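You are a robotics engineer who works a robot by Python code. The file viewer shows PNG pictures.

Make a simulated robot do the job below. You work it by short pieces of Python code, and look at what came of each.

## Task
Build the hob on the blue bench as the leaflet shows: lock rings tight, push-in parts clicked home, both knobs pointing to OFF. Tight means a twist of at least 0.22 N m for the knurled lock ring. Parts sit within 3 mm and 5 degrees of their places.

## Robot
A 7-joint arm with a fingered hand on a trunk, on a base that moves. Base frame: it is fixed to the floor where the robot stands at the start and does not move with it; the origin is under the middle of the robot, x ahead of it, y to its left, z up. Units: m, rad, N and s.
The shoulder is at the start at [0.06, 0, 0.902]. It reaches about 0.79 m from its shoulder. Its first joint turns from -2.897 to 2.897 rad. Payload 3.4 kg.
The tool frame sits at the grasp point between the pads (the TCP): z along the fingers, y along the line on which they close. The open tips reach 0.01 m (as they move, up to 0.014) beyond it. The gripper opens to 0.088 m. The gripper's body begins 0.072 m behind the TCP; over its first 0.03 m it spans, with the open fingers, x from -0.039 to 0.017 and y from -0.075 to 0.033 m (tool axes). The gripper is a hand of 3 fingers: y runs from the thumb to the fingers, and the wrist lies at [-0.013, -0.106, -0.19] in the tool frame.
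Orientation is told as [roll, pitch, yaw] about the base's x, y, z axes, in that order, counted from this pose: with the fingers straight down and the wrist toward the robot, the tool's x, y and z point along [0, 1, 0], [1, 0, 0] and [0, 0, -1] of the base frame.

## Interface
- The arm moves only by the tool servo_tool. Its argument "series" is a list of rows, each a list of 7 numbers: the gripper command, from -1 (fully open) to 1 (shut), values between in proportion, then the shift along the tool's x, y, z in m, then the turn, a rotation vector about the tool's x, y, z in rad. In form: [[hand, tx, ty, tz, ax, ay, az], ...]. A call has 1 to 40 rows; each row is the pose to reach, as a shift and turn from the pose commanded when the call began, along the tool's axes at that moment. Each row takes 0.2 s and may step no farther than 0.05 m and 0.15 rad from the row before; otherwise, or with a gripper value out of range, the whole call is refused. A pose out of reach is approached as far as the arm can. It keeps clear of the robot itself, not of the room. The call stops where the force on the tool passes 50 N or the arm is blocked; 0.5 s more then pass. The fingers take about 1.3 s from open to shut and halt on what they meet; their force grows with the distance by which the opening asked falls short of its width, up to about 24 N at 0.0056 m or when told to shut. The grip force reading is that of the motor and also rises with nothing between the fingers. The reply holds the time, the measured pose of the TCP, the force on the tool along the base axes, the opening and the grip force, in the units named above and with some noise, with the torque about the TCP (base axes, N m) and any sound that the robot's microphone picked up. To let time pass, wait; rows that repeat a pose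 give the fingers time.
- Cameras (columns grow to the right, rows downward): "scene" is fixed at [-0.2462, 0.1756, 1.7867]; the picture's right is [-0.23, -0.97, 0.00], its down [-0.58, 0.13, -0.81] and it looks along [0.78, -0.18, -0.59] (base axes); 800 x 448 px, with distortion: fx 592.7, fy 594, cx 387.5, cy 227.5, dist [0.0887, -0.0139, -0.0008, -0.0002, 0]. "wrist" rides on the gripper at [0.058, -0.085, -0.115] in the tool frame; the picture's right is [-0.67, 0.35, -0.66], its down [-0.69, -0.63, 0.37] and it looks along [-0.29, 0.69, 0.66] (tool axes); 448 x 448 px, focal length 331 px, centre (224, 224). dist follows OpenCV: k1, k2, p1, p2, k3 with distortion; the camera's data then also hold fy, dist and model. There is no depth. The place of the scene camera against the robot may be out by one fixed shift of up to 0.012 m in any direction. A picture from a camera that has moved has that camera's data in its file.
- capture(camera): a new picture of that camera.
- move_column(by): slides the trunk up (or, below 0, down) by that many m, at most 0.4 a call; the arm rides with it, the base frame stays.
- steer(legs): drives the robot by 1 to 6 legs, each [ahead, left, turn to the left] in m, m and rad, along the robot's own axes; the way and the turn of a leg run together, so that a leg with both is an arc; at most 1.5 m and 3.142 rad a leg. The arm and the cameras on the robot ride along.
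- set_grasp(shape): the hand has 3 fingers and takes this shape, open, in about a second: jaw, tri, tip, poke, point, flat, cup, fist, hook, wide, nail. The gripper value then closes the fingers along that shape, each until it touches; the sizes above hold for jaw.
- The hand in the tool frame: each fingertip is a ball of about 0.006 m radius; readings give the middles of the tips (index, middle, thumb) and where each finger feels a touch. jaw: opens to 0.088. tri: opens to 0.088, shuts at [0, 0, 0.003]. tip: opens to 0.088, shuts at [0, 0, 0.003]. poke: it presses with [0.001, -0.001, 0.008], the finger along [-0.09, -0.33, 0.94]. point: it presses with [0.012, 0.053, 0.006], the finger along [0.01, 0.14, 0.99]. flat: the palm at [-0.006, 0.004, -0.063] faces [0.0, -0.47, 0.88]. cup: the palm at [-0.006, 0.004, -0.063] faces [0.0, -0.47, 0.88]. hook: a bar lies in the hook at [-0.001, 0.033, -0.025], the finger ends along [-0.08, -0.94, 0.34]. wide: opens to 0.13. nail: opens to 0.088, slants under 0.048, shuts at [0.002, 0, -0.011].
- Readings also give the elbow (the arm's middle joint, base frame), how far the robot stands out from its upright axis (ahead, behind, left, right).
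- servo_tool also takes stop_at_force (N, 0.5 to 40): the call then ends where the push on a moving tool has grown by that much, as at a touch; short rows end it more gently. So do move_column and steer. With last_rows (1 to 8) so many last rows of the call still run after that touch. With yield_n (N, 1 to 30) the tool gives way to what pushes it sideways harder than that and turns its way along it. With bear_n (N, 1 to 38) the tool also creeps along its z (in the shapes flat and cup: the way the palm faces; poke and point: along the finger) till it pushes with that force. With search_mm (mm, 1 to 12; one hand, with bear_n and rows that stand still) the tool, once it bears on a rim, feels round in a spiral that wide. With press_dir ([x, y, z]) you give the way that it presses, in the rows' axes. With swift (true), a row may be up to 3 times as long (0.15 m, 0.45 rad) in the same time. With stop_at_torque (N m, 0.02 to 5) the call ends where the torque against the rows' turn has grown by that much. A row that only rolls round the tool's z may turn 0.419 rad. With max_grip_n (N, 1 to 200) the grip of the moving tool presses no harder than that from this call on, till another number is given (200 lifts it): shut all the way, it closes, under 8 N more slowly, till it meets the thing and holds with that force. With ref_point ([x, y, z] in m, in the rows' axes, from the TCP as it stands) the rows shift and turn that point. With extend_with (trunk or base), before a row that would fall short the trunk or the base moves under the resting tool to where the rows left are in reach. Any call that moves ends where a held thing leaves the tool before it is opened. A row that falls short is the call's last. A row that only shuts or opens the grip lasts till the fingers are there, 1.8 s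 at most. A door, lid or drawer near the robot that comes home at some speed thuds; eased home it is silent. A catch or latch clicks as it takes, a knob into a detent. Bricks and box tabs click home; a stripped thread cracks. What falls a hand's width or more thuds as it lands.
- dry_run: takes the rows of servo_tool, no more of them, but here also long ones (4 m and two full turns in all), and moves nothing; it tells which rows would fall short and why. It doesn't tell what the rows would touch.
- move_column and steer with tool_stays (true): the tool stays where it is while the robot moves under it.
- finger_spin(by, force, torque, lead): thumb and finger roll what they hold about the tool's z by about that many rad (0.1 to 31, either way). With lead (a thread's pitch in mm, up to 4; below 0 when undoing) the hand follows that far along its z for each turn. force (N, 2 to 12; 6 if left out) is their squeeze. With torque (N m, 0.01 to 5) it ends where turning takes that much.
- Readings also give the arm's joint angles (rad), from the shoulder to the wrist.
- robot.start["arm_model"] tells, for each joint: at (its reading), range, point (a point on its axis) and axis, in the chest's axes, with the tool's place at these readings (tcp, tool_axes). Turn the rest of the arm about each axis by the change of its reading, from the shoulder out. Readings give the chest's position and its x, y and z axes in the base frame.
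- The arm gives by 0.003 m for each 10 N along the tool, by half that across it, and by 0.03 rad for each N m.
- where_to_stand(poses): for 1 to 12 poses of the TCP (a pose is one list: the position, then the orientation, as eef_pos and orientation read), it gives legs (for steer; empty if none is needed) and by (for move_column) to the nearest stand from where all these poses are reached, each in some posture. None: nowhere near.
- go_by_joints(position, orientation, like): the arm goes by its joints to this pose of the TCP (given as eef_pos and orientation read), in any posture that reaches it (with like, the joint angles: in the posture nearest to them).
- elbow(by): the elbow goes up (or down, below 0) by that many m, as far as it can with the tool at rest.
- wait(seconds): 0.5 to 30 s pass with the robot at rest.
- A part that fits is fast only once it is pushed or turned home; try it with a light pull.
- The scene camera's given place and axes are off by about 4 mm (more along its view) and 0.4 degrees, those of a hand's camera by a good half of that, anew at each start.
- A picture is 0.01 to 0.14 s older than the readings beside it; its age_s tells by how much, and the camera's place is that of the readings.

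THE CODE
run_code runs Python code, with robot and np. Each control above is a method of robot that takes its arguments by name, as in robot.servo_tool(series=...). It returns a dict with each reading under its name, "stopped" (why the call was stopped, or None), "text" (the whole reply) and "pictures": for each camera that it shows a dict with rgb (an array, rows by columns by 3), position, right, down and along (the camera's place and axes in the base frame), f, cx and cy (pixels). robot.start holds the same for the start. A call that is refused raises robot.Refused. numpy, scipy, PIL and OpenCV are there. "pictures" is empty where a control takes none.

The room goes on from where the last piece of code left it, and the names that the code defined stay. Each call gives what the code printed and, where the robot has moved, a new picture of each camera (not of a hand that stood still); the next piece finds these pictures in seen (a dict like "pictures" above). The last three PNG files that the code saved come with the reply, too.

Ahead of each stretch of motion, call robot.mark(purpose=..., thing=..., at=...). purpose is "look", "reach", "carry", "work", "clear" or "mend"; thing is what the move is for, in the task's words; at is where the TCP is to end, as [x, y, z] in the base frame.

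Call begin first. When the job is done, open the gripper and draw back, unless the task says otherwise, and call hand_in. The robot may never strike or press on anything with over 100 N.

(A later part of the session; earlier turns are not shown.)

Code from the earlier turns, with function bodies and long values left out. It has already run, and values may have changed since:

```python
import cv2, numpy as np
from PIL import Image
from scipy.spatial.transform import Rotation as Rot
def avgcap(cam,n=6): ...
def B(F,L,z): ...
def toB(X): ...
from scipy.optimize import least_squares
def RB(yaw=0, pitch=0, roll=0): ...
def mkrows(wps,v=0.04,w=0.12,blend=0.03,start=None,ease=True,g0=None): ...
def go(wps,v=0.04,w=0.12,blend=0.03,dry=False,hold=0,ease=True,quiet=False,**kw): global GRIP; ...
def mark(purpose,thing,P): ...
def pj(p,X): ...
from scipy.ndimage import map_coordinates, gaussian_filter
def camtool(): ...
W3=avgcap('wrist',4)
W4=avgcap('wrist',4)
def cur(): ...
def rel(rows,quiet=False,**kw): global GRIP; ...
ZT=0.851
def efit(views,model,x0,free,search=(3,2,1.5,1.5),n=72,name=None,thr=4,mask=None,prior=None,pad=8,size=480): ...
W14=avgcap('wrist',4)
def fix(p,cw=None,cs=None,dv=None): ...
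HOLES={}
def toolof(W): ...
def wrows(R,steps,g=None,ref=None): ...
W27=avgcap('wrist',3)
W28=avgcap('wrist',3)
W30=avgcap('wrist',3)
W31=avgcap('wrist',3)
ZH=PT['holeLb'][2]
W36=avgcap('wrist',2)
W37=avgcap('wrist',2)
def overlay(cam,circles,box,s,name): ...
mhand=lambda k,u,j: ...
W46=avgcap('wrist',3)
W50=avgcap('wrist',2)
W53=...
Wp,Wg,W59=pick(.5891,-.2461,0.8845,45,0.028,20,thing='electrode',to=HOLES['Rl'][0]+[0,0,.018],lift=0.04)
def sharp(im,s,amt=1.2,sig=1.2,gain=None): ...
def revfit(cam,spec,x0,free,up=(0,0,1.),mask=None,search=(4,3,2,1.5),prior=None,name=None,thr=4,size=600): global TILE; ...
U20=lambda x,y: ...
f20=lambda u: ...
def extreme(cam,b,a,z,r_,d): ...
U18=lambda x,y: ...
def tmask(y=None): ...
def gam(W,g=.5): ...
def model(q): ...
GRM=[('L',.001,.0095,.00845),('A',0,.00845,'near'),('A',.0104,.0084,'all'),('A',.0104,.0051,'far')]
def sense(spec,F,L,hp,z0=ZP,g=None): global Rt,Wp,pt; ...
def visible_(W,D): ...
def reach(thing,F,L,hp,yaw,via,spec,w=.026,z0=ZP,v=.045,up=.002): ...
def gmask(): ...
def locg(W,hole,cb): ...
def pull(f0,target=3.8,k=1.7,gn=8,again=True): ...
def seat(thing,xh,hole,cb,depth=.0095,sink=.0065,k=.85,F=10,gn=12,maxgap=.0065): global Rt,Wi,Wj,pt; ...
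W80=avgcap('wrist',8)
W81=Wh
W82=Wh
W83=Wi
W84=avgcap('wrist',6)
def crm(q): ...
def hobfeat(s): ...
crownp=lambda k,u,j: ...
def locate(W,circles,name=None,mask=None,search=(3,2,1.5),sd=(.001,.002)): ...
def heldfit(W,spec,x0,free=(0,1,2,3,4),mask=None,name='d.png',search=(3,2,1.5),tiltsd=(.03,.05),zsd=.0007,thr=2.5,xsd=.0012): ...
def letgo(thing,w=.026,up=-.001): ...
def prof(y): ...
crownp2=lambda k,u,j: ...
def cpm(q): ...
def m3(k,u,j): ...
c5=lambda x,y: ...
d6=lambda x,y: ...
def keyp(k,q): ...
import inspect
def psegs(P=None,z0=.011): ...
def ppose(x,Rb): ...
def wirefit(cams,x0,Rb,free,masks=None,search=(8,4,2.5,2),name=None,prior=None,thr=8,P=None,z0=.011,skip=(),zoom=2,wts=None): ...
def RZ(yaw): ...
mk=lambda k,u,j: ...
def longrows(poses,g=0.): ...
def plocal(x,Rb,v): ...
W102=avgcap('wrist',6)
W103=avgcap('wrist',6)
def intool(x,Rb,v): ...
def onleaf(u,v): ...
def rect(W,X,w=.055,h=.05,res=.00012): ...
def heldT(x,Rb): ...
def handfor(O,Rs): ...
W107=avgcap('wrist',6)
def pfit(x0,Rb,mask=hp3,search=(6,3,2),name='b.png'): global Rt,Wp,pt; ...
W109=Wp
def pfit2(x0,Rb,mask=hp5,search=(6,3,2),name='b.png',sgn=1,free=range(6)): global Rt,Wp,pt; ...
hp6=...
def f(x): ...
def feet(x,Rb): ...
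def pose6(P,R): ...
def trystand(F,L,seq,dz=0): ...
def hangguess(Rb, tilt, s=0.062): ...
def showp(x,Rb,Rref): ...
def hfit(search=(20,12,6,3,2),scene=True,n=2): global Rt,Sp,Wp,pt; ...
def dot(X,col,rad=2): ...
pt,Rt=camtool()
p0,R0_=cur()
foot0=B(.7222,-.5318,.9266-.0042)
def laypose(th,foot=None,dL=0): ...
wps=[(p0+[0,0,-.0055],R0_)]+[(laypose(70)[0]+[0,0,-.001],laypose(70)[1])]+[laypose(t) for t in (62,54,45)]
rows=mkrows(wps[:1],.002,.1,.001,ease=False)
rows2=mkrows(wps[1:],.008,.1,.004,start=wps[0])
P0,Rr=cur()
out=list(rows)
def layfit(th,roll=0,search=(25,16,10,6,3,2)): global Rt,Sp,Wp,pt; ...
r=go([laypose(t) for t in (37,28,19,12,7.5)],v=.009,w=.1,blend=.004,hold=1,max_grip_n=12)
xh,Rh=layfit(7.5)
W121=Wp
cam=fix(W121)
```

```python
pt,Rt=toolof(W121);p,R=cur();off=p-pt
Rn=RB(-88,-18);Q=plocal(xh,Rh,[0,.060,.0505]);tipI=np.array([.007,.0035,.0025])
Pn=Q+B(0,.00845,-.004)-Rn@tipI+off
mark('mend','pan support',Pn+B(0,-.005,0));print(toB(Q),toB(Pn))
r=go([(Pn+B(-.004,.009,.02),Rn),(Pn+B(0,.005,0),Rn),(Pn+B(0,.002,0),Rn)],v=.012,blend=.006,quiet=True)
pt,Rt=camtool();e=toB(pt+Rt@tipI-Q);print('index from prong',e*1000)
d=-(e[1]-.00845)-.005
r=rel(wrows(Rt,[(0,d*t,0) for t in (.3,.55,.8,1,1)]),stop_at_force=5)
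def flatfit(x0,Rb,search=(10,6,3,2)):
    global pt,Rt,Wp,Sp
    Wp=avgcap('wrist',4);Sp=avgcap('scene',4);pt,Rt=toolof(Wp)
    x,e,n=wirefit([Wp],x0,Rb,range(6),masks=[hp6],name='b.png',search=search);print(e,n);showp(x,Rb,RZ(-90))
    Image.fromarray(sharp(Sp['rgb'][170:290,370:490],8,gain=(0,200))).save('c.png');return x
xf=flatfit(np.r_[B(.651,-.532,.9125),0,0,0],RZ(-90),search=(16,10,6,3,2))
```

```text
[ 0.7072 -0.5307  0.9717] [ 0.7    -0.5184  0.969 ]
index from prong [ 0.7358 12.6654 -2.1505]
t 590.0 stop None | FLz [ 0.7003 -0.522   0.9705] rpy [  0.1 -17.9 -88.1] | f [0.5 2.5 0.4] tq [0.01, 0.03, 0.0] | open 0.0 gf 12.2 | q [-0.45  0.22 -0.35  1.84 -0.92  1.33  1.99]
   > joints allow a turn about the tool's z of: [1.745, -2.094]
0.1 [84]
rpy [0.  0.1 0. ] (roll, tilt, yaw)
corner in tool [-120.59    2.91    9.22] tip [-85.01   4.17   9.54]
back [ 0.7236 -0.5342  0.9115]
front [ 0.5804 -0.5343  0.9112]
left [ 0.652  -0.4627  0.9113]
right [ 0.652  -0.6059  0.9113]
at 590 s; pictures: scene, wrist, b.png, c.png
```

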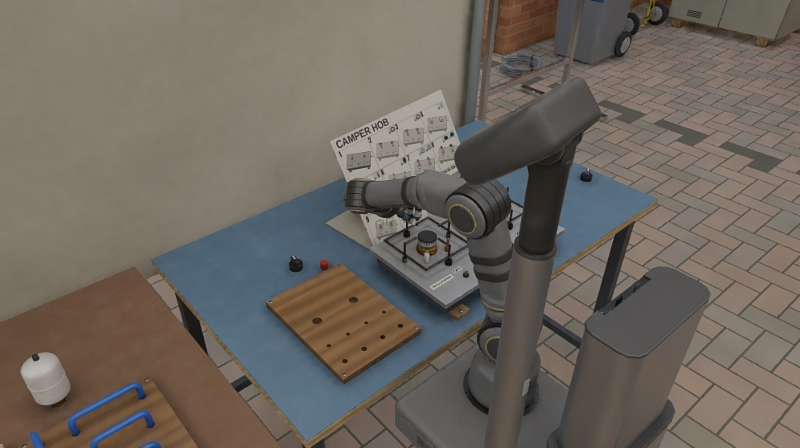

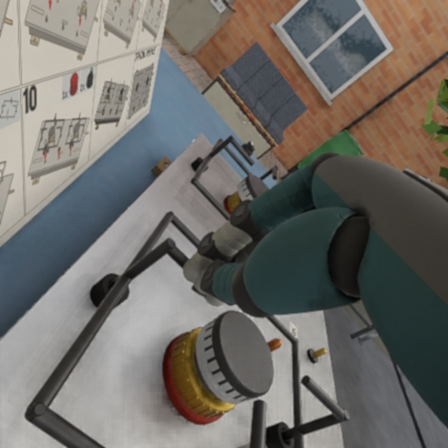

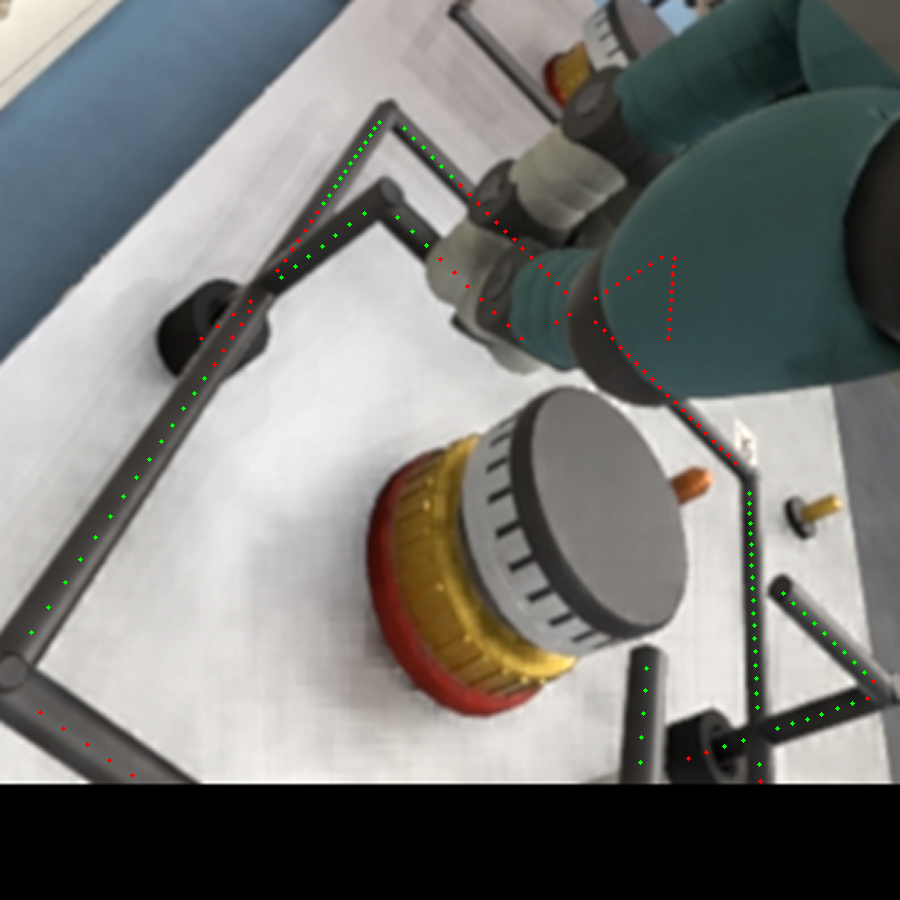

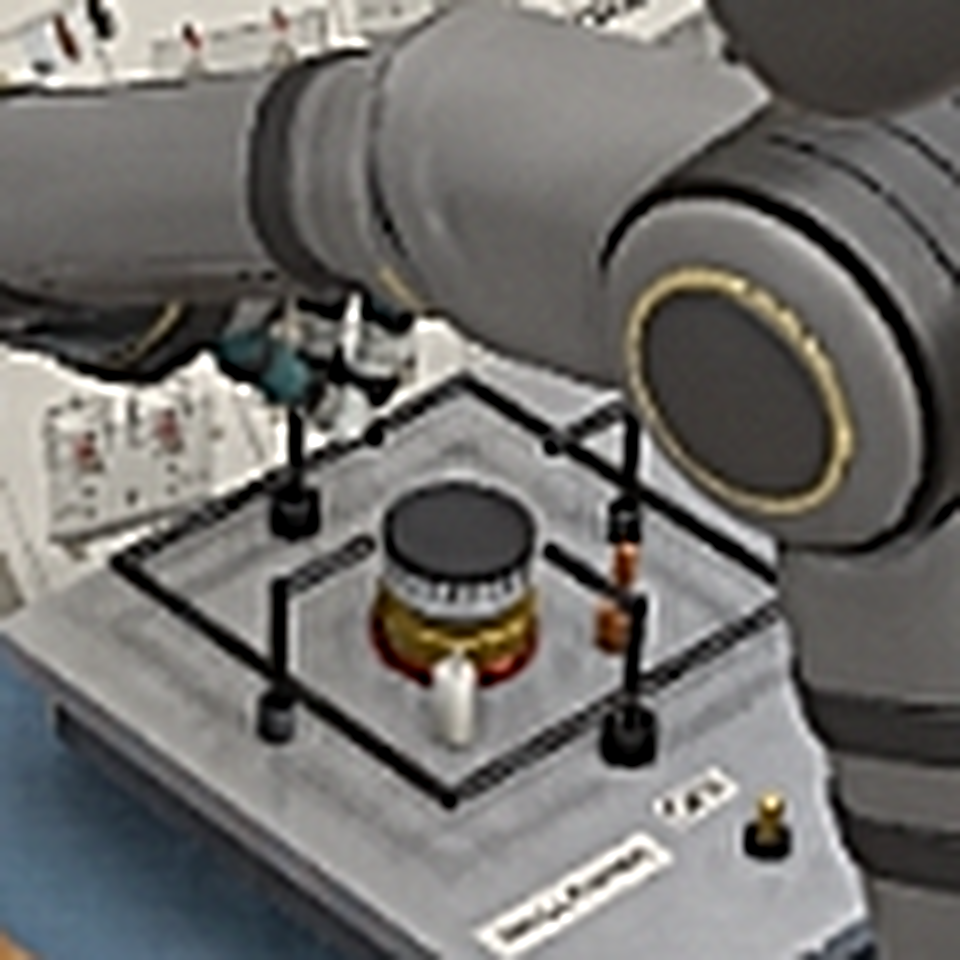

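```python
W122=Wp
def bestviews(X,n=8,rng=range(0,123)):
    L_=[]
    for i in rng:
        W=globals().get('W%d'%i)
        if W is None: continue
        u=pj(fix(W),X)[0];d=(X-W['position'])@np.array(W['along'])
        if d>0 and 12<u[0]<436 and 12<u[1]<436 and not mhand(0,u,0): L_.append((round(float(d),3),i,u.round()))
    return sorted(L_,key=lambda t:t[0])[:n]
def sheet(X,idx,rad,name,size=440,g=.7,cols=4):
    T=[]
    for d,i,u in idx:
        W=globals()['W%d'%i];h=int(331*rad/d)+2;x0,y0=int(u[0])-h,int(u[1])-h
        im=cv2.copyMakeBorder(gam(W,g)['rgb'],200,200,200,200,0)[y0+200:y0+200+2*h,x0+200:x0+200+2*h]
        t=cv2.resize(sharp(im,4,amt=.8),(size,size),interpolation=cv2.INTER_CUBIC);v=toB(np.array(W['position'])-X)
        cv2.putText(t,'W%d az%d el%d'%(i,np.degrees(np.arctan2(v[1],v[0])),np.degrees(np.arctan2(v[2],np.hypot(v[0],v[1])))),(5,20),0,.6,(0,255,0),2);T.append(t)
    while len(T)%cols: T.append(T[0]*0)
    Image.fromarray(np.vstack([np.hstack(T[i:i+cols]) for i in range(0,len(T),cols)])).save(name)
for nm,X,f in [('L',B(.52,-.532,.92),'a.png'),('M',B(.52,-.64,.92),'b.png'),('R',B(.52,-.748,.92),'c.png')]:
    bv=bestviews(X);print(nm,bv);sheet(X,bv,.022,f)
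```

```text
L [(0.113, 83, array([132., 414.])), (0.126, 82, array([115., 418.])), (0.168, 37, array([94., 46.])), (0.17, 34, array([89., 50.])), (0.171, 33, array([88., 54.])), (0.179, 32, array([79., 77.])), (0.184, 31, array([70., 85.])), (0.296, 53, array([238.,  22.]))]
M [(0.216, 53, array([165.,  29.])), (0.217, 51, array([164.,  31.])), (0.22, 54, array([168.,  31.])), (0.224, 50, array([149.,  45.])), (0.232, 49, array([150.,  53.])), (0.239, 36, array([208.,  59.])), (0.319, 122, array([322., 357.])), (0.383, 119, array([243., 364.]))]
R [(0.112, 80, array([134., 421.])), (0.124, 81, array([111., 413.])), (0.226, 107, array([289., 383.])), (0.226, 108, array([289., 382.])), (0.254, 52, array([280., 180.])), (0.263, 109, array([291., 363.])), (0.289, 106, array([252., 373.]))]
at 590 s; pictures: a.png, b.png, c.png
```

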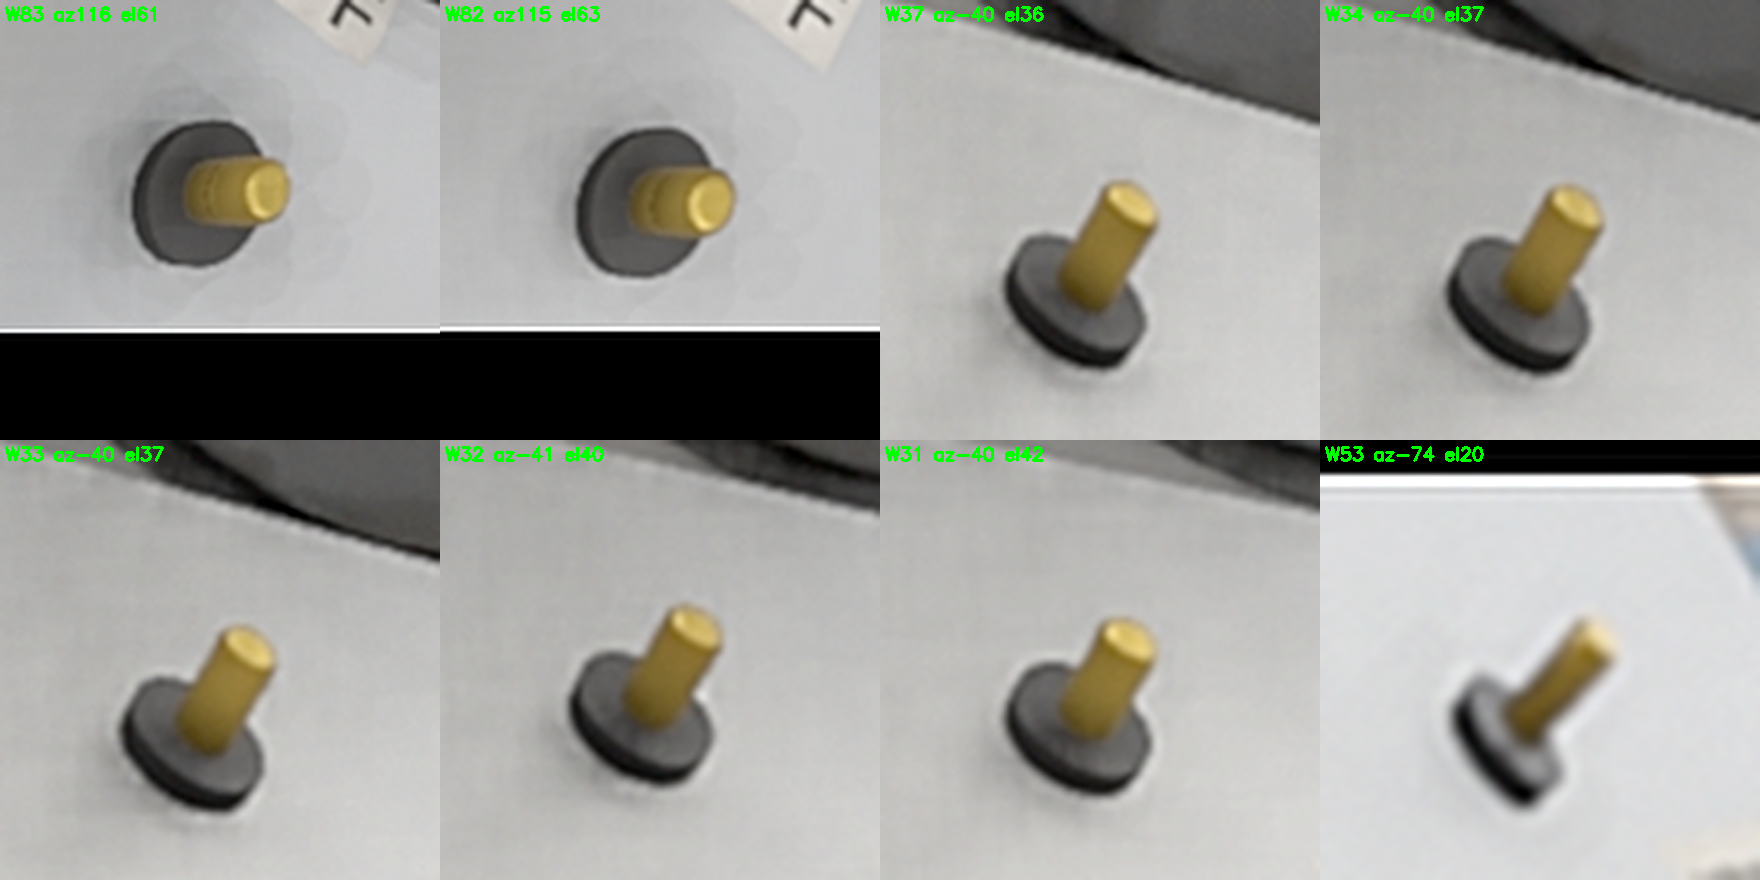

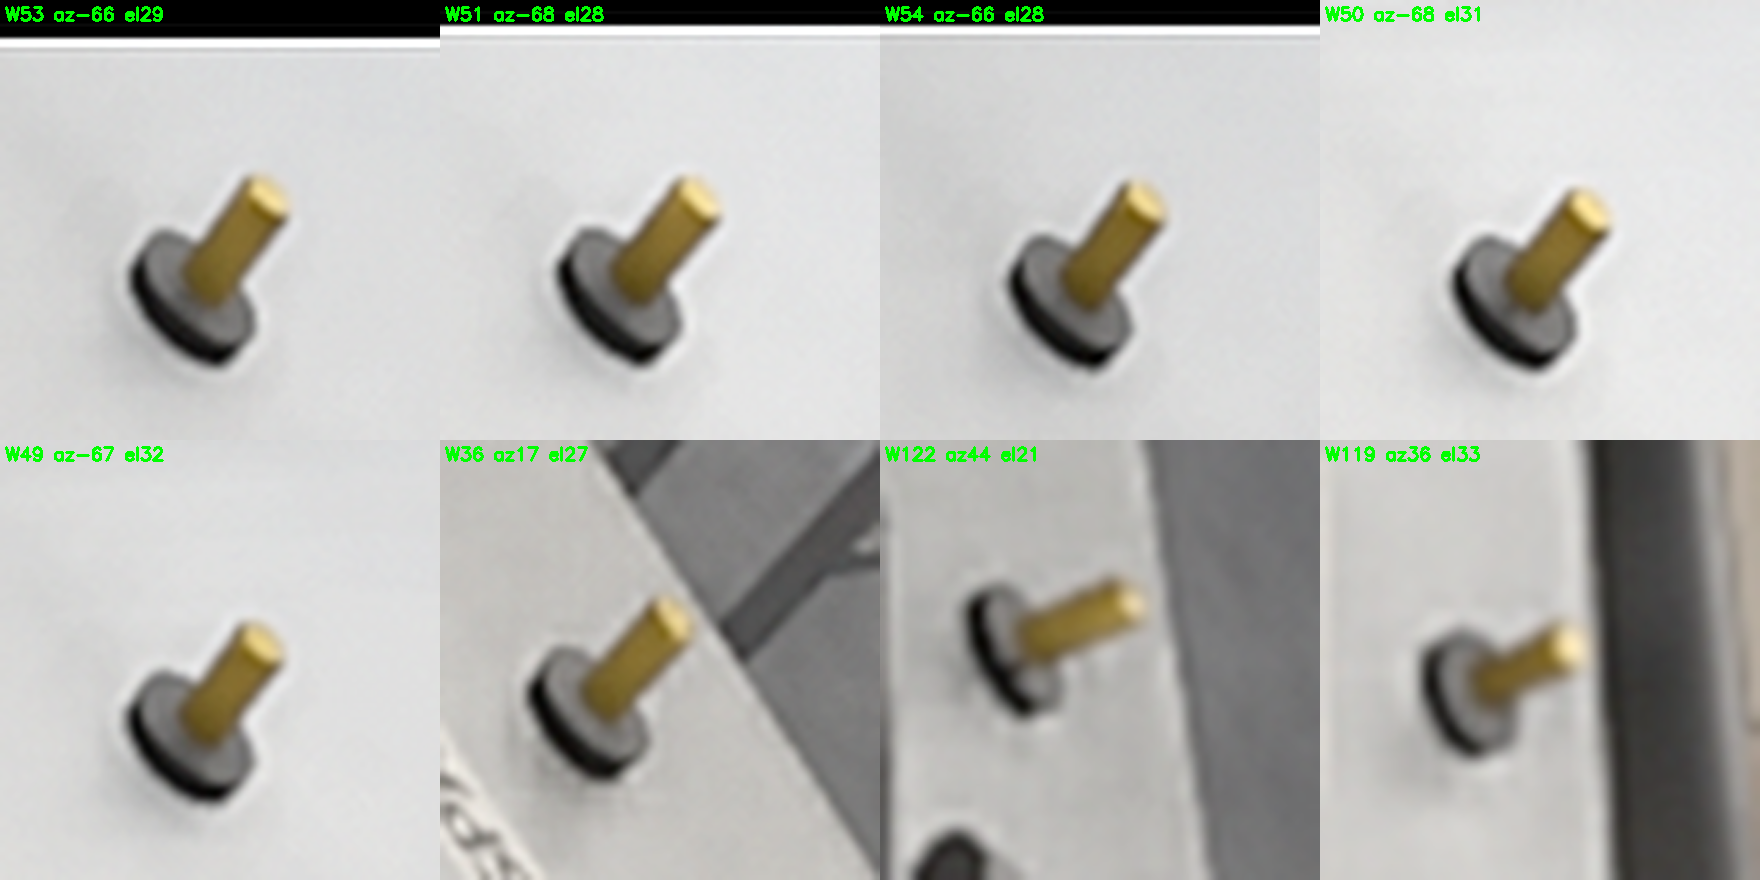

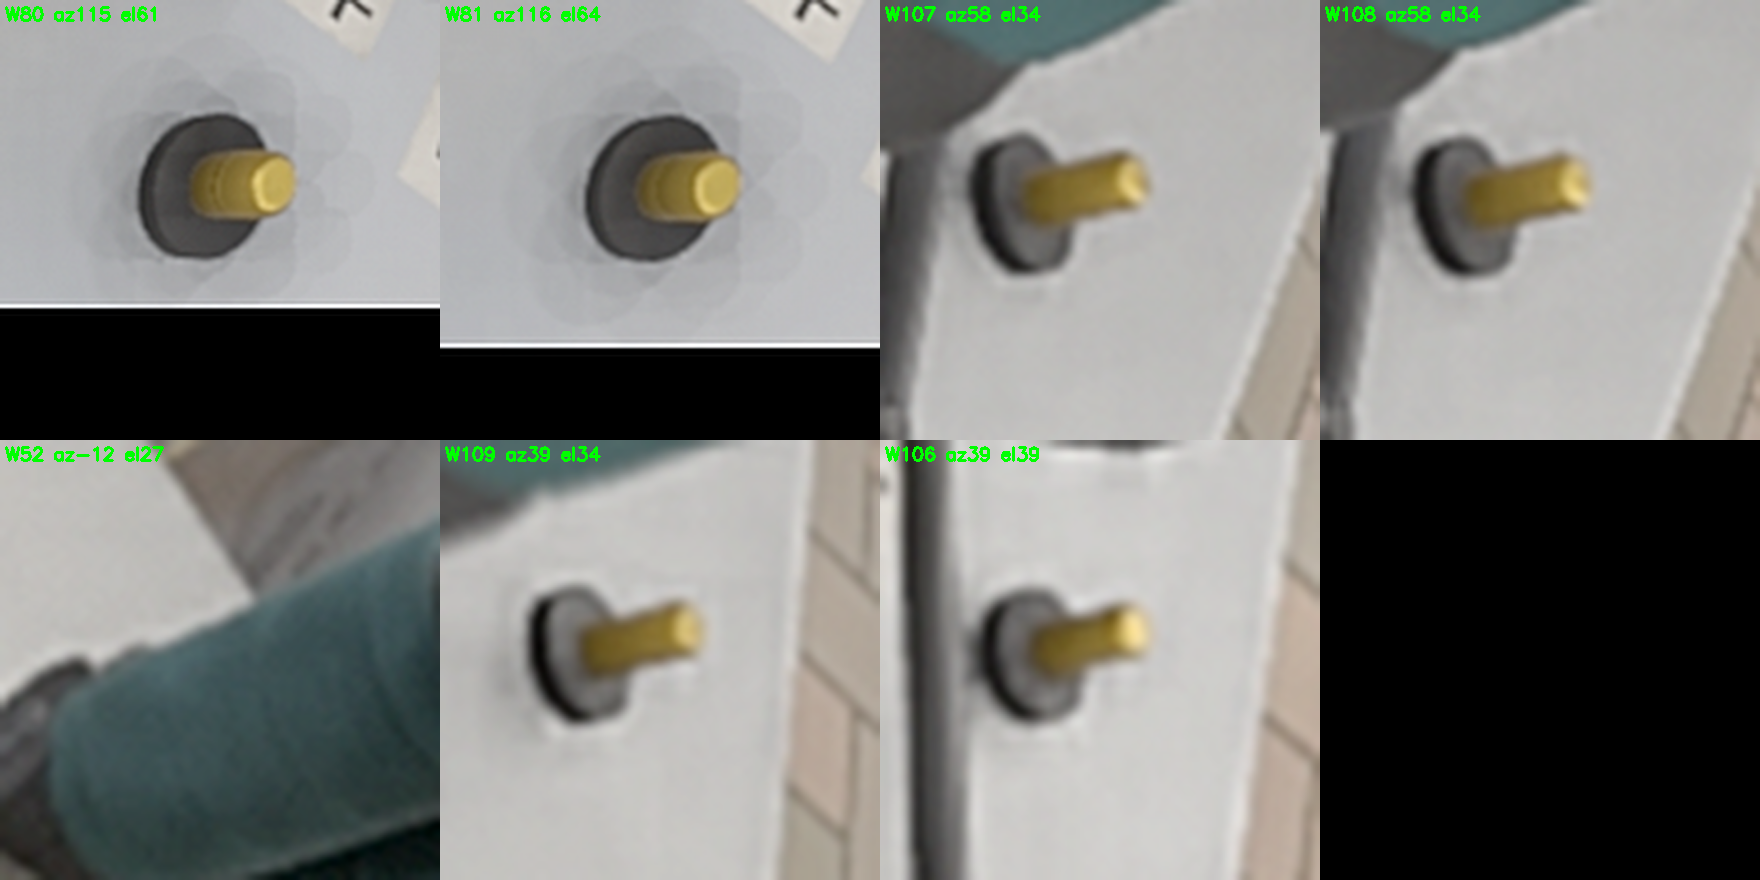

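```python
src=inspect.getsource(efit);print(src[:1500])
print(GRM)
for nm,X,f,rad in [('k1',B(.857,-.29,.865),'a.png',.03),('k2',B(.639,-1.177,.865),'b.png',.03),('bt',B(.818,-.3456,.858),'c.png',.02)]:
    bv=bestviews(X);print(nm,bv);sheet(X,bv,rad,f)
```

```text
                    if 0<b<len(ss)-1 and g[b]>t
[('L', 0.001, 0.0095, 0.00845), ('A', 0, 0.00845, 'near'), ('A', 0.0104, 0.0084, 'all'), ('A', 0.0104, 0.0051, 'far')]
k1 [(0.234, 93, array([343., 339.])), (0.251, 94, array([321., 342.])), (0.272, 3, array([ 69., 149.])), (0.273, 85, array([393., 356.])), (0.32, 84, array([322., 360.])), (0.339, 27, array([172., 118.])), (0.353, 37, array([401., 402.])), (0.356, 34, array([396., 402.]))]
k2 [(0.31, 47, array([422., 398.])), (0.325, 48, array([402., 396.])), (0.363, 103, array([273., 155.])), (0.363, 104, array([273., 153.])), (0.379, 105, array([252., 168.])), (0.406, 102, array([227., 186.])), (0.437, 14, array([419., 422.])), (0.462, 46, array([358., 354.]))]
bt [(0.2, 4, array([ 34., 405.])), (0.251, 29, array([413., 384.])), (0.265, 3, array([ 89., 230.])), (0.271, 28, array([368., 390.])), (0.273, 88, array([63., 13.])), (0.274, 87, array([62., 14.])), (0.276, 96, array([62., 16.])), (0.283, 30, array([351., 389.]))]
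at 590 s; pictures: a.png, b.png, c.png
```

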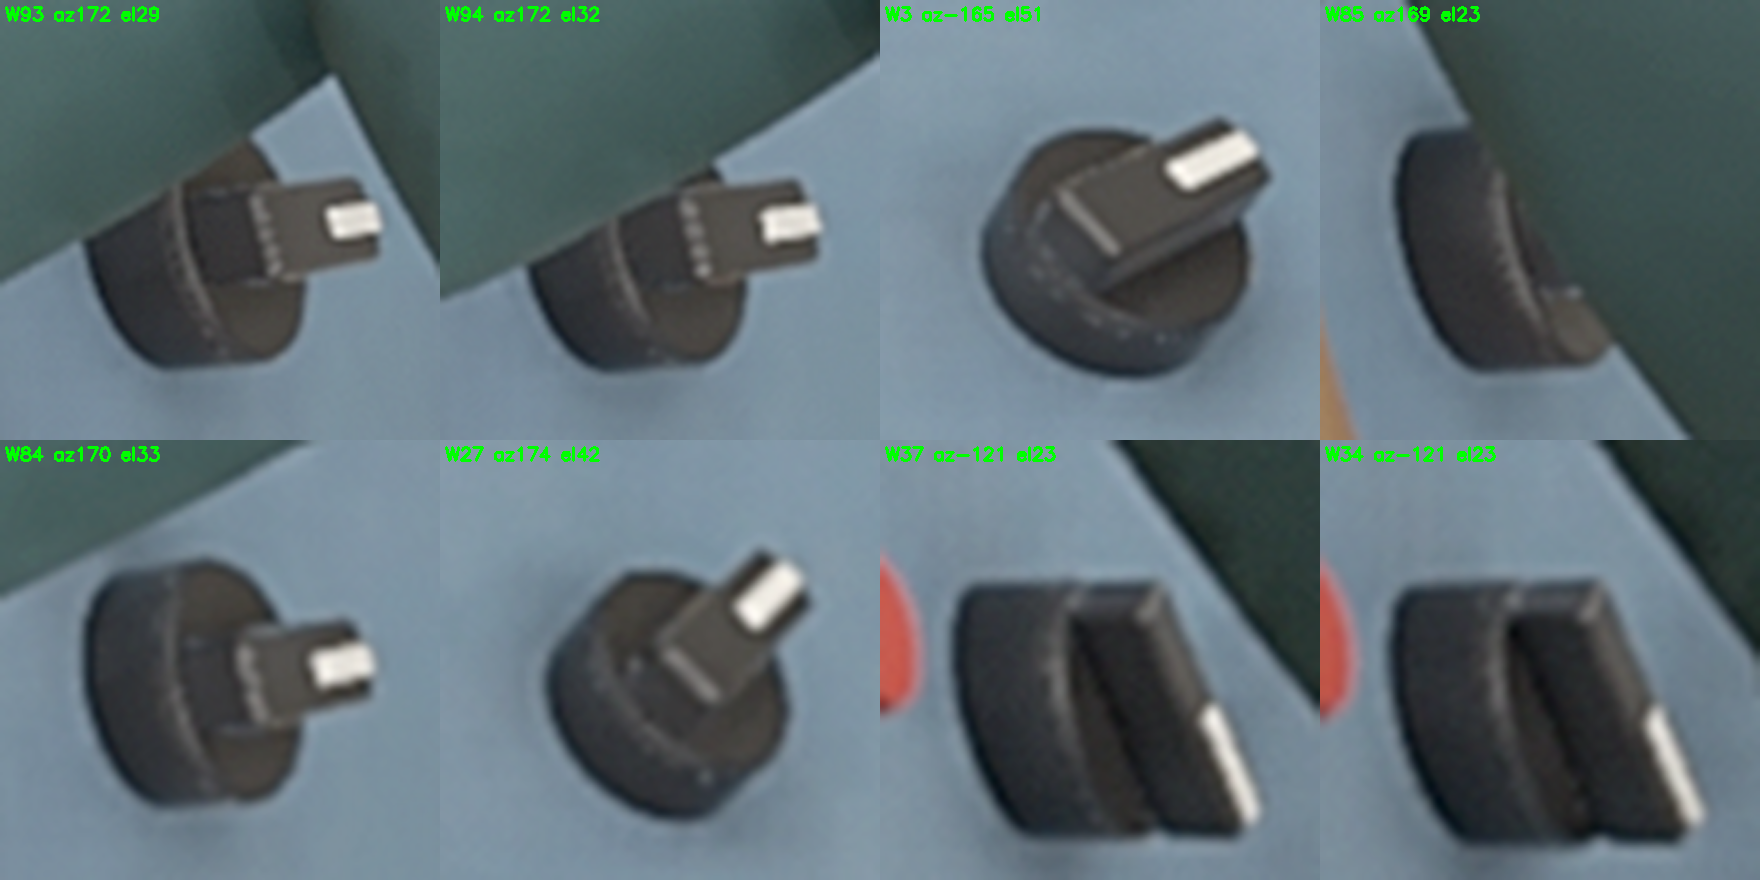

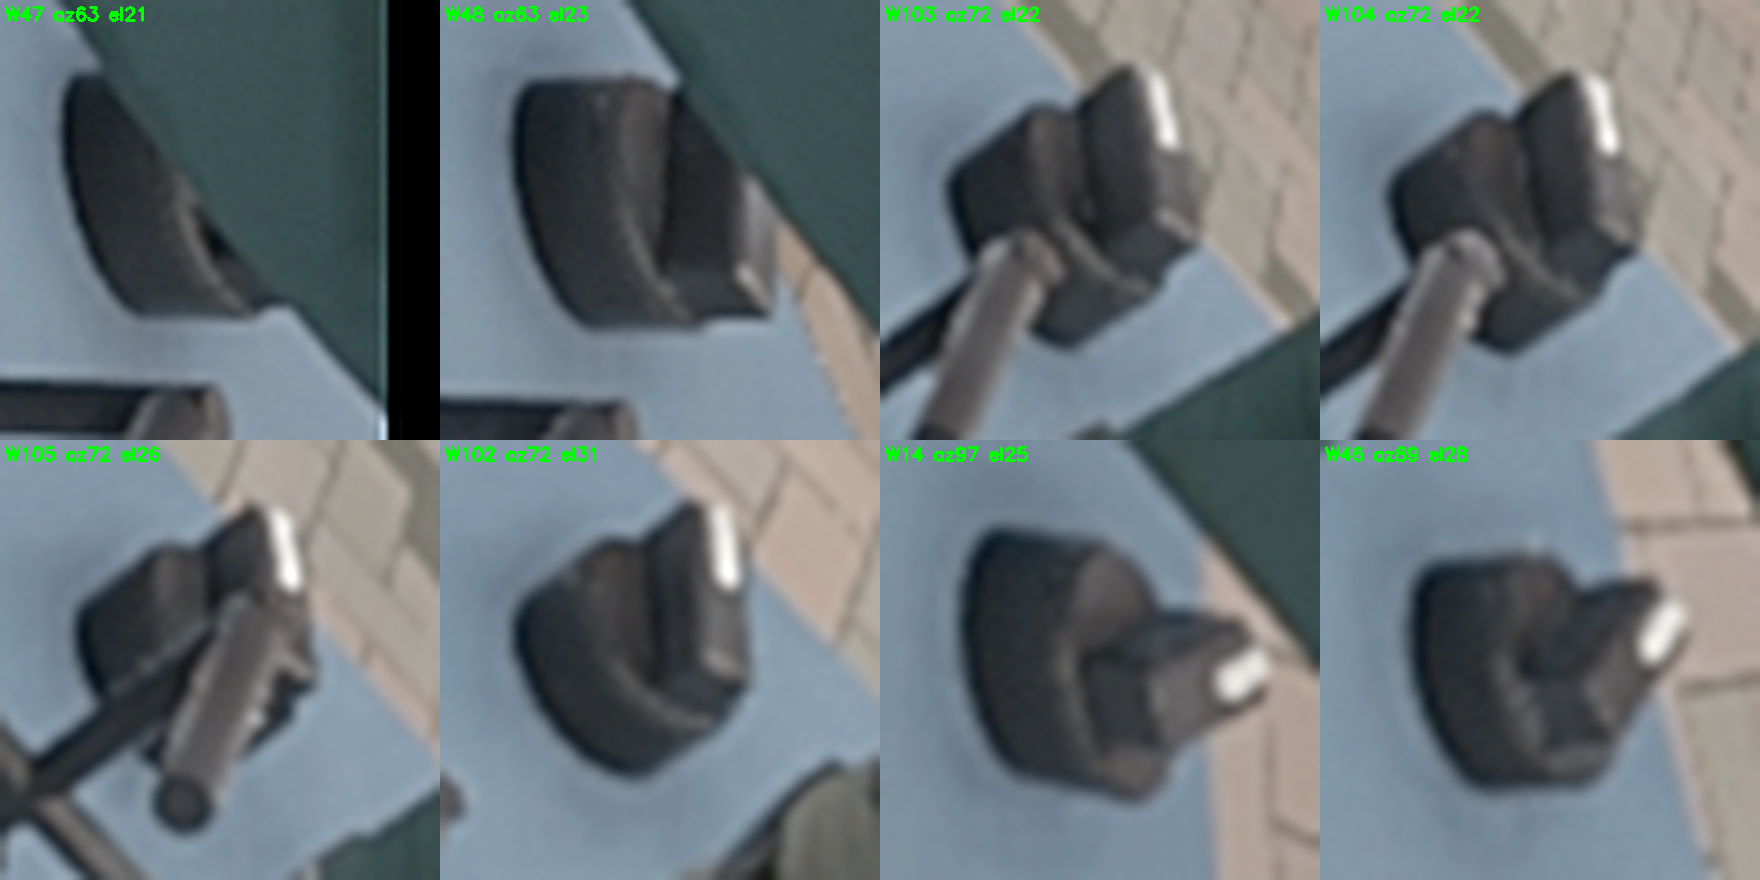

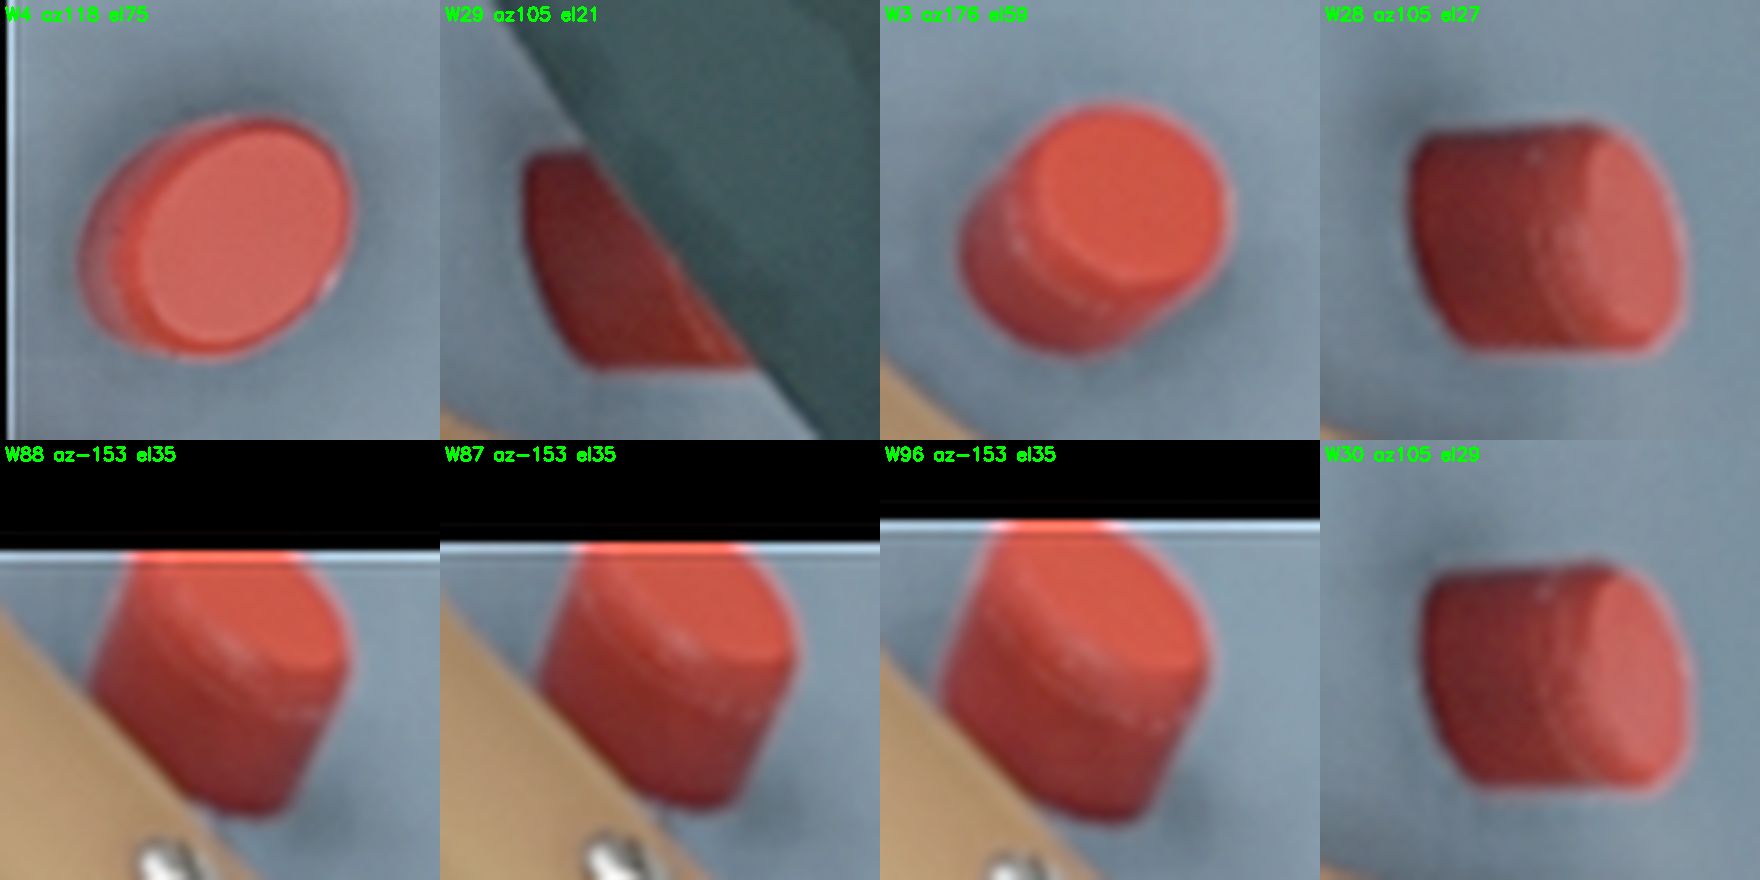

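```python
from scipy.spatial import ConvexHull
_A=np.linspace(0,2*np.pi,72,endpoint=False)
def cyl(prof): return np.vstack([np.c_[r*np.cos(_A),r*np.sin(_A),np.full(len(_A),z)] for z,r in prof])
def box(x0,x1,w,z0,z1,b=0):
    P=[[x,y,z0] for x in (x0,x1) for y in (-w,w)]+[[x,y,z1-b] for x in (x0,x1) for y in (-w,w)]+[[x,y,z1] for x in (x0+b,x1-b) for y in (-w+b,w-b)]
    return np.array(P)
def knobm(d): 
    rb,hb,lr,wr,hr,s0,s1,ws,hs=d
    return [[cyl([(0,rb-.0005),(.0005,rb),(hb-.0008,rb),(hb,rb-.0008)]),box(-lr,lr,wr,hb,hr,.0008)],[box(s0,s1,ws,hr,hr+hs)]]
def btnm(d):
    r,h,r2,h2=d;return [[cyl([(0,r-.0003),(.0003,r),(h2,r),((h+h2)/2+.0007,(r+r2)/2+.0004),(h,r2)])]]
def shaftm(d):
    rc,hc,rs,hs=d;return [[cyl([(0,rc),(hc,rc)]),cyl([(hc,rs),(hs-.0007,rs),(hs,rs-.0007)])],[cyl([(hc,rs),(hs-.0007,rs),(hs,rs-.0007)])]]
def hull(U): return U[ConvexHull(U).vertices]
def sdist(H,Q):
    A=H;E=np.roll(H,-1,0)-H;l=np.linalg.norm(E,axis=1)+1e-12;E=E/l[:,None];Dq=Q[:,None]-A[None]
    s=Dq[...,0]*E[:,1]-Dq[...,1]*E[:,0];t=np.clip((Dq*E).sum(2),0,l);dd=np.linalg.norm(Dq-t[...,None]*E,axis=2).min(1)
    return np.where(s.max(1)<0,-dd,dd)
def silfit(views,model,x0,Rb,free,masks=None,search=(5,3,2,1.5),name=None,prior=None,thr=5,offs=0,size=450,gain=1.3):
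    """x = origin(3), rotvec(3), dims...; with offs>0 each further view may shift by that sd"""
    cams=[fix(v) for v in views];x=np.array(x0,float);free=list(free);nv=len(cams);o=np.zeros((nv,3))
    ims=[gaussian_filter(c['rgb'].astype(float),(.5,.5,0)) for c in cams]
    def hulls(x,c,oo):
        R=ppose(x,Rb);return [[hull(pj(c,x[:3]+oo+P@R.T)) for P in g] for g in model(x[6:])]
    for sr in search:
        M=[]
        for k,c in enumerate(cams):
            for gi,g in enumerate(hulls(x,c,o[k])):
                Qs=[];Us=[]
                for hi,H in enumerate(g):
                    E=np.roll(H,-1,0)-H;l=np.linalg.norm(E,axis=1);cum=np.r_[0,np.cumsum(l)]
                    for s in np.arange(.3,cum[-1],1.3):
                        i=np.searchsorted(cum,s)-1;u=H[i]+E[i]*(s-cum[i])/l[i];N=np.array([E[i,1],-E[i,0]])/l[i]
                        if any(sdist(H2,u[None])[0]<1.2 for j,H2 in enumerate(g) if j!=hi): continue
                        if not(3<u[0]<ims[k].shape[1]-4 and 3<u[1]<ims[k].shape[0]-4) or (masks and masks[k] and masks[k](0,u,0)): continue
                        ss=np.arange(-sr,sr+.01,.1) if gi==0 or model is not knobm else np.arange(-min(sr,2.5),min(sr,2.5)+.01,.1);q=u+ss[:,None]*N
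                        dv=np.array([map_coordinates(ims[k][...,ch],(q+.7*N)[:,::-1].T,order=1)-map_coordinates(ims[k][...,ch],(q-.7*N)[:,::-1].T,order=1) for ch in range(3)])
                        gr=np.linalg.norm(dv,axis=0)
                        if model is knobm: gr=gr*((dv.sum(0)>0) if gi==0 else (dv.sum(0)<0))
                        gr=gaussian_filter(gr,3,mode='nearest');b=np.argmax(gr)
                        if 0<b<len(ss)-1 and gr[b]>thr: Qs.append(q[b])
                if Qs: M.append((k,gi,np.array(Qs)))
        def f(y):
            xx=x.copy();xx[free]=y[:len(free)];oo=y[len(free):].reshape(-1,3) if offs else o;HH={k:hulls(xx,cams[k],oo[k]) for k in range(nv)}
            res=[np.min([sdist(H,Q) for H in HH[k][gi]],0) for k,gi,Q in M]
            if offs: res.append(np.repeat(oo.ravel()/offs*.3,9))
            if prior: res.append(np.atleast_1d(prior(xx)))
            return np.concatenate(res)
        y0=np.r_[x[free],o.ravel()] if offs else x[free]
        sol=least_squares(f,y0,loss='cauchy',f_scale=.5,x_scale='jac',diff_step=None,max_nfev=25);x[free]=sol.x[:len(free)]
        if offs: o=sol.x[len(free):].reshape(-1,3)
    if name:
        T=[]
        for k,c in enumerate(cams):
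            HH=hulls(x,c,o[k]);U=np.vstack([H for g in HH for H in g]);cc=(U.min(0)+U.max(0))/2;h=int((U.max(0)-U.min(0)).max()/2+8);s=size/(2*h+1);x0_,y0_=int(cc[0])-h,int(cc[1])-h
            t=cv2.resize(cv2.copyMakeBorder(c['rgb'],300,300,300,300,0)[y0_+300:y0_+301+2*h,x0_+300:x0_+301+2*h],(size,size),interpolation=cv2.INTER_CUBIC);t=np.clip(255*(t/255.)**.75*gain,0,255).astype(np.uint8)
            for g in HH:
                for H in g: cv2.polylines(t,[((H-[x0_,y0_]+.5)*s).astype(np.int32)],True,(255,0,0),1)
            for kk,gi,Q in M:
                if kk==k:
                    for u in Q: cv2.circle(t,(int((u[0]-x0_+.5)*s),int((u[1]-y0_+.5)*s)),1,(0,255,0),-1)
            T.append(t)
        Image.fromarray(np.hstack(T)).save(name)
    return x,round(float(np.median(np.abs(sol.fun))),2),sum(len(m[2]) for m in M)
KD=[.016,.014,.015,.006,.024,.002,.015,.002,.0005]
xk,e,n=silfit([W3,W27,W84,W37],knobm,np.r_[B(.857,-.29,ZT),0,0,0,KD],RZ(0),[0,1,5]+list(range(6,15)),name='a.png',search=(6,4,3,2,1.5),offs=.001,masks=[mhand]*4)
print(toB(xk[:3]),np.degrees(xk[5]),(xk[6:]*1000).round(2),e,n)
xb,e,n=silfit([W3,W4,W28,W30],btnm,np.r_[B(.818,-.3456,ZT),0,0,0,.01,.018,.008,.014],RZ(0),[0,1,6,7,8,9],name='b.png',search=(6,4,3,2,1.5),offs=.001)
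print(toB(xb[:3]),(xb[6:]*1000).round(2),e,n)
xs_,e,n=silfit([W83,W82,W37,W31],shaftm,np.r_[B(.52,-.532,ZH),0,0,0,.007,.003,.003,.017],RZ(0),[0,1,6,7,8,9],name='c.png',search=(6,4,3,2,1.5),offs=.001)
print(toB(xs_[:3]),(xs_[6:]*1000).round(2),e,n)
```

```text
[ 0.8597 -0.2934  0.851 ] -2.8956205611466164 [  16.33   15.71   10.41    7.57   26.29 -121.53    8.53    2.83   -0.25] 0.1 386
[ 0.8167 -0.3452  0.851 ] [ 9.57 17.51  8.64 12.9 ] 0.1 318
[ 0.5218 -0.5322  0.9102] [ 6.81  3.71  2.83 16.67] 0.11 476
at 590 s; pictures: a.png, b.png, c.png
```

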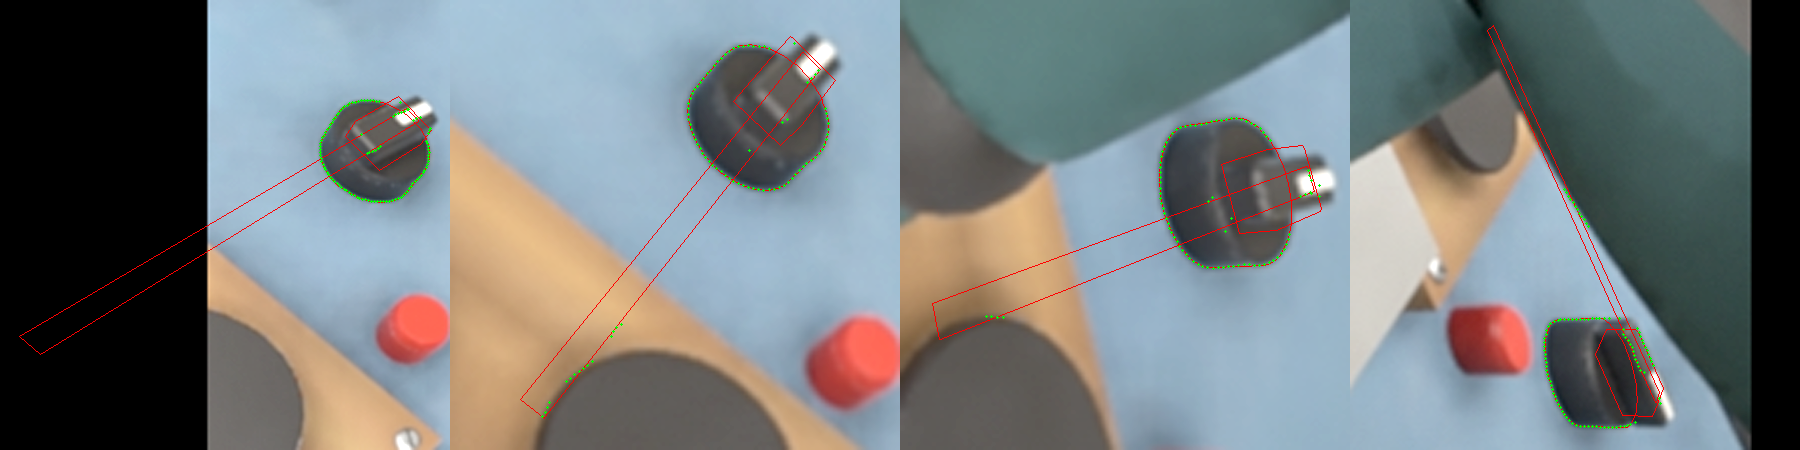

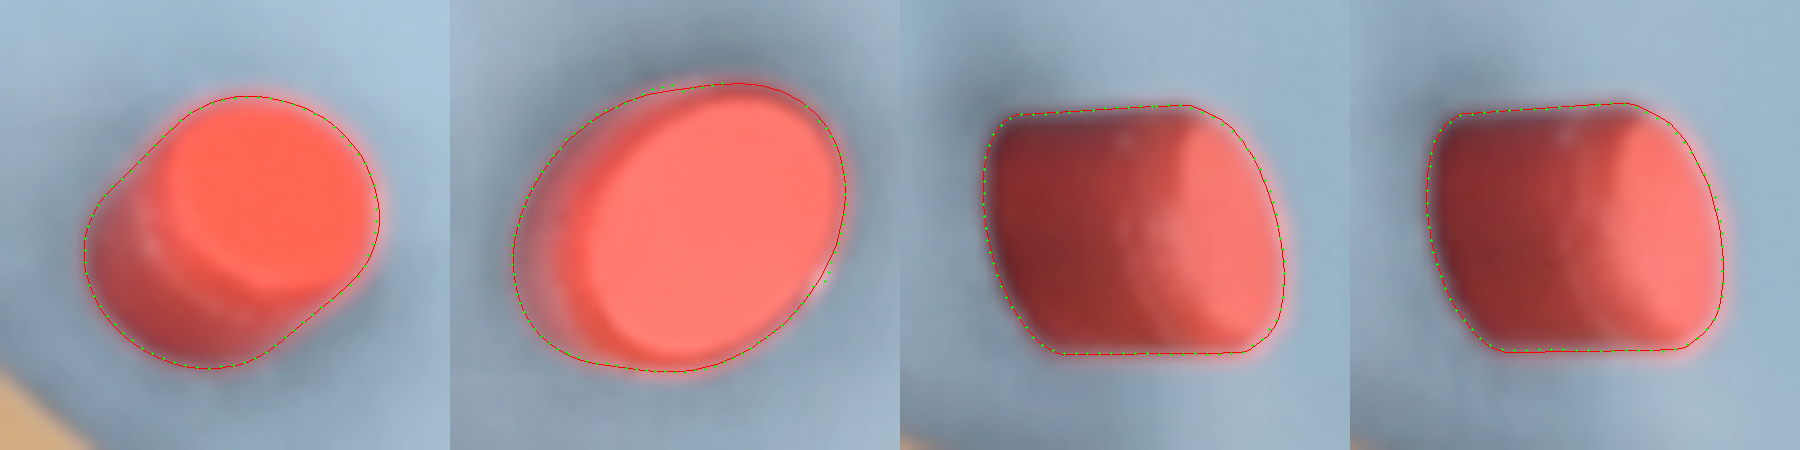

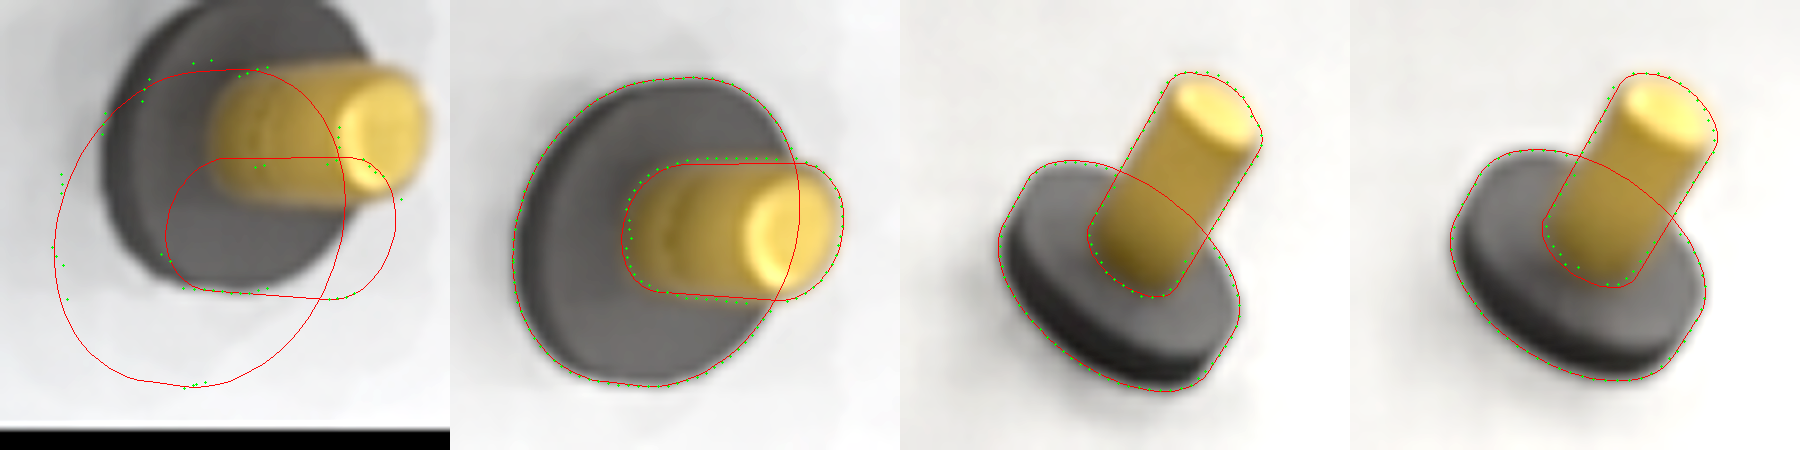

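```python
KD=np.array([.0163,.0157,.015,.006,.028,.002,.015,.002,.0006])
pr=lambda x:np.repeat((x[6:]-KD)/np.array([1,1,2,1,2,2,2,.7,.3])*1000*.15,9)
xk,e,n=silfit([W3,W27,W84,W37],knobm,np.r_[B(.8597,-.2934,ZT),0,0,0,KD],RZ(0),[0,1,5]+list(range(6,15)),name='a.png',search=(4,3,2,2,1.5),offs=.001,masks=[mhand]*4,prior=pr)
print(toB(xk[:3]),np.degrees(xk[5]),(xk[6:]*1000).round(2),e,n)
KD=xk[6:].copy()
xk2,e,n=silfit([W102,W14,W46,W103],knobm,np.r_[B(.641,-1.177,ZT),0,0,0,KD],RZ(-62),[0,1,5],name='b.png',search=(5,4,3,2,1.5),offs=.001,masks=[None]*4)
print(toB(xk2[:3]),np.degrees(xk2[5]),e,n)
SD=np.array([.0068,.0036,.0029,.0168])
xm,e,n=silfit([W53,W50,W36,W122],shaftm,np.r_[B(.5218,-.6404,ZH),0,0,0,SD],RZ(0),[0,1,6,7,8,9],search=(5,4,3,2,1.5),offs=.001,name='c.png');print(toB(xm[:3]),(xm[6:]*1000).round(2),e,n)
xr,e,n=silfit([W80,W81,W107,W109],shaftm,np.r_[B(.5218,-.7485,ZH),0,0,0,SD],RZ(0),[0,1,6,7,8,9],search=(7,4,3,2,1.5),offs=.001);print(toB(xr[:3]),(xr[6:]*1000).round(2),e,n)
```

```text
[ 0.8597 -0.2933  0.851 ] -6.88715693945002 [16.33 15.73 15.05  5.38 27.62  0.96 14.54  1.97  1.13] 0.1 481
[ 0.6401 -1.1808  0.851 ] -5.006626577947175 0.11 328
[ 0.5236 -0.6412  0.9102] [ 6.6   3.69  2.71 16.39] 0.09 357
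[ 0.5231 -0.7501  0.9102] [ 6.97 -3.38  3.01 12.89] 0.23 496
at 590 s; pictures: a.png, b.png, c.png
```

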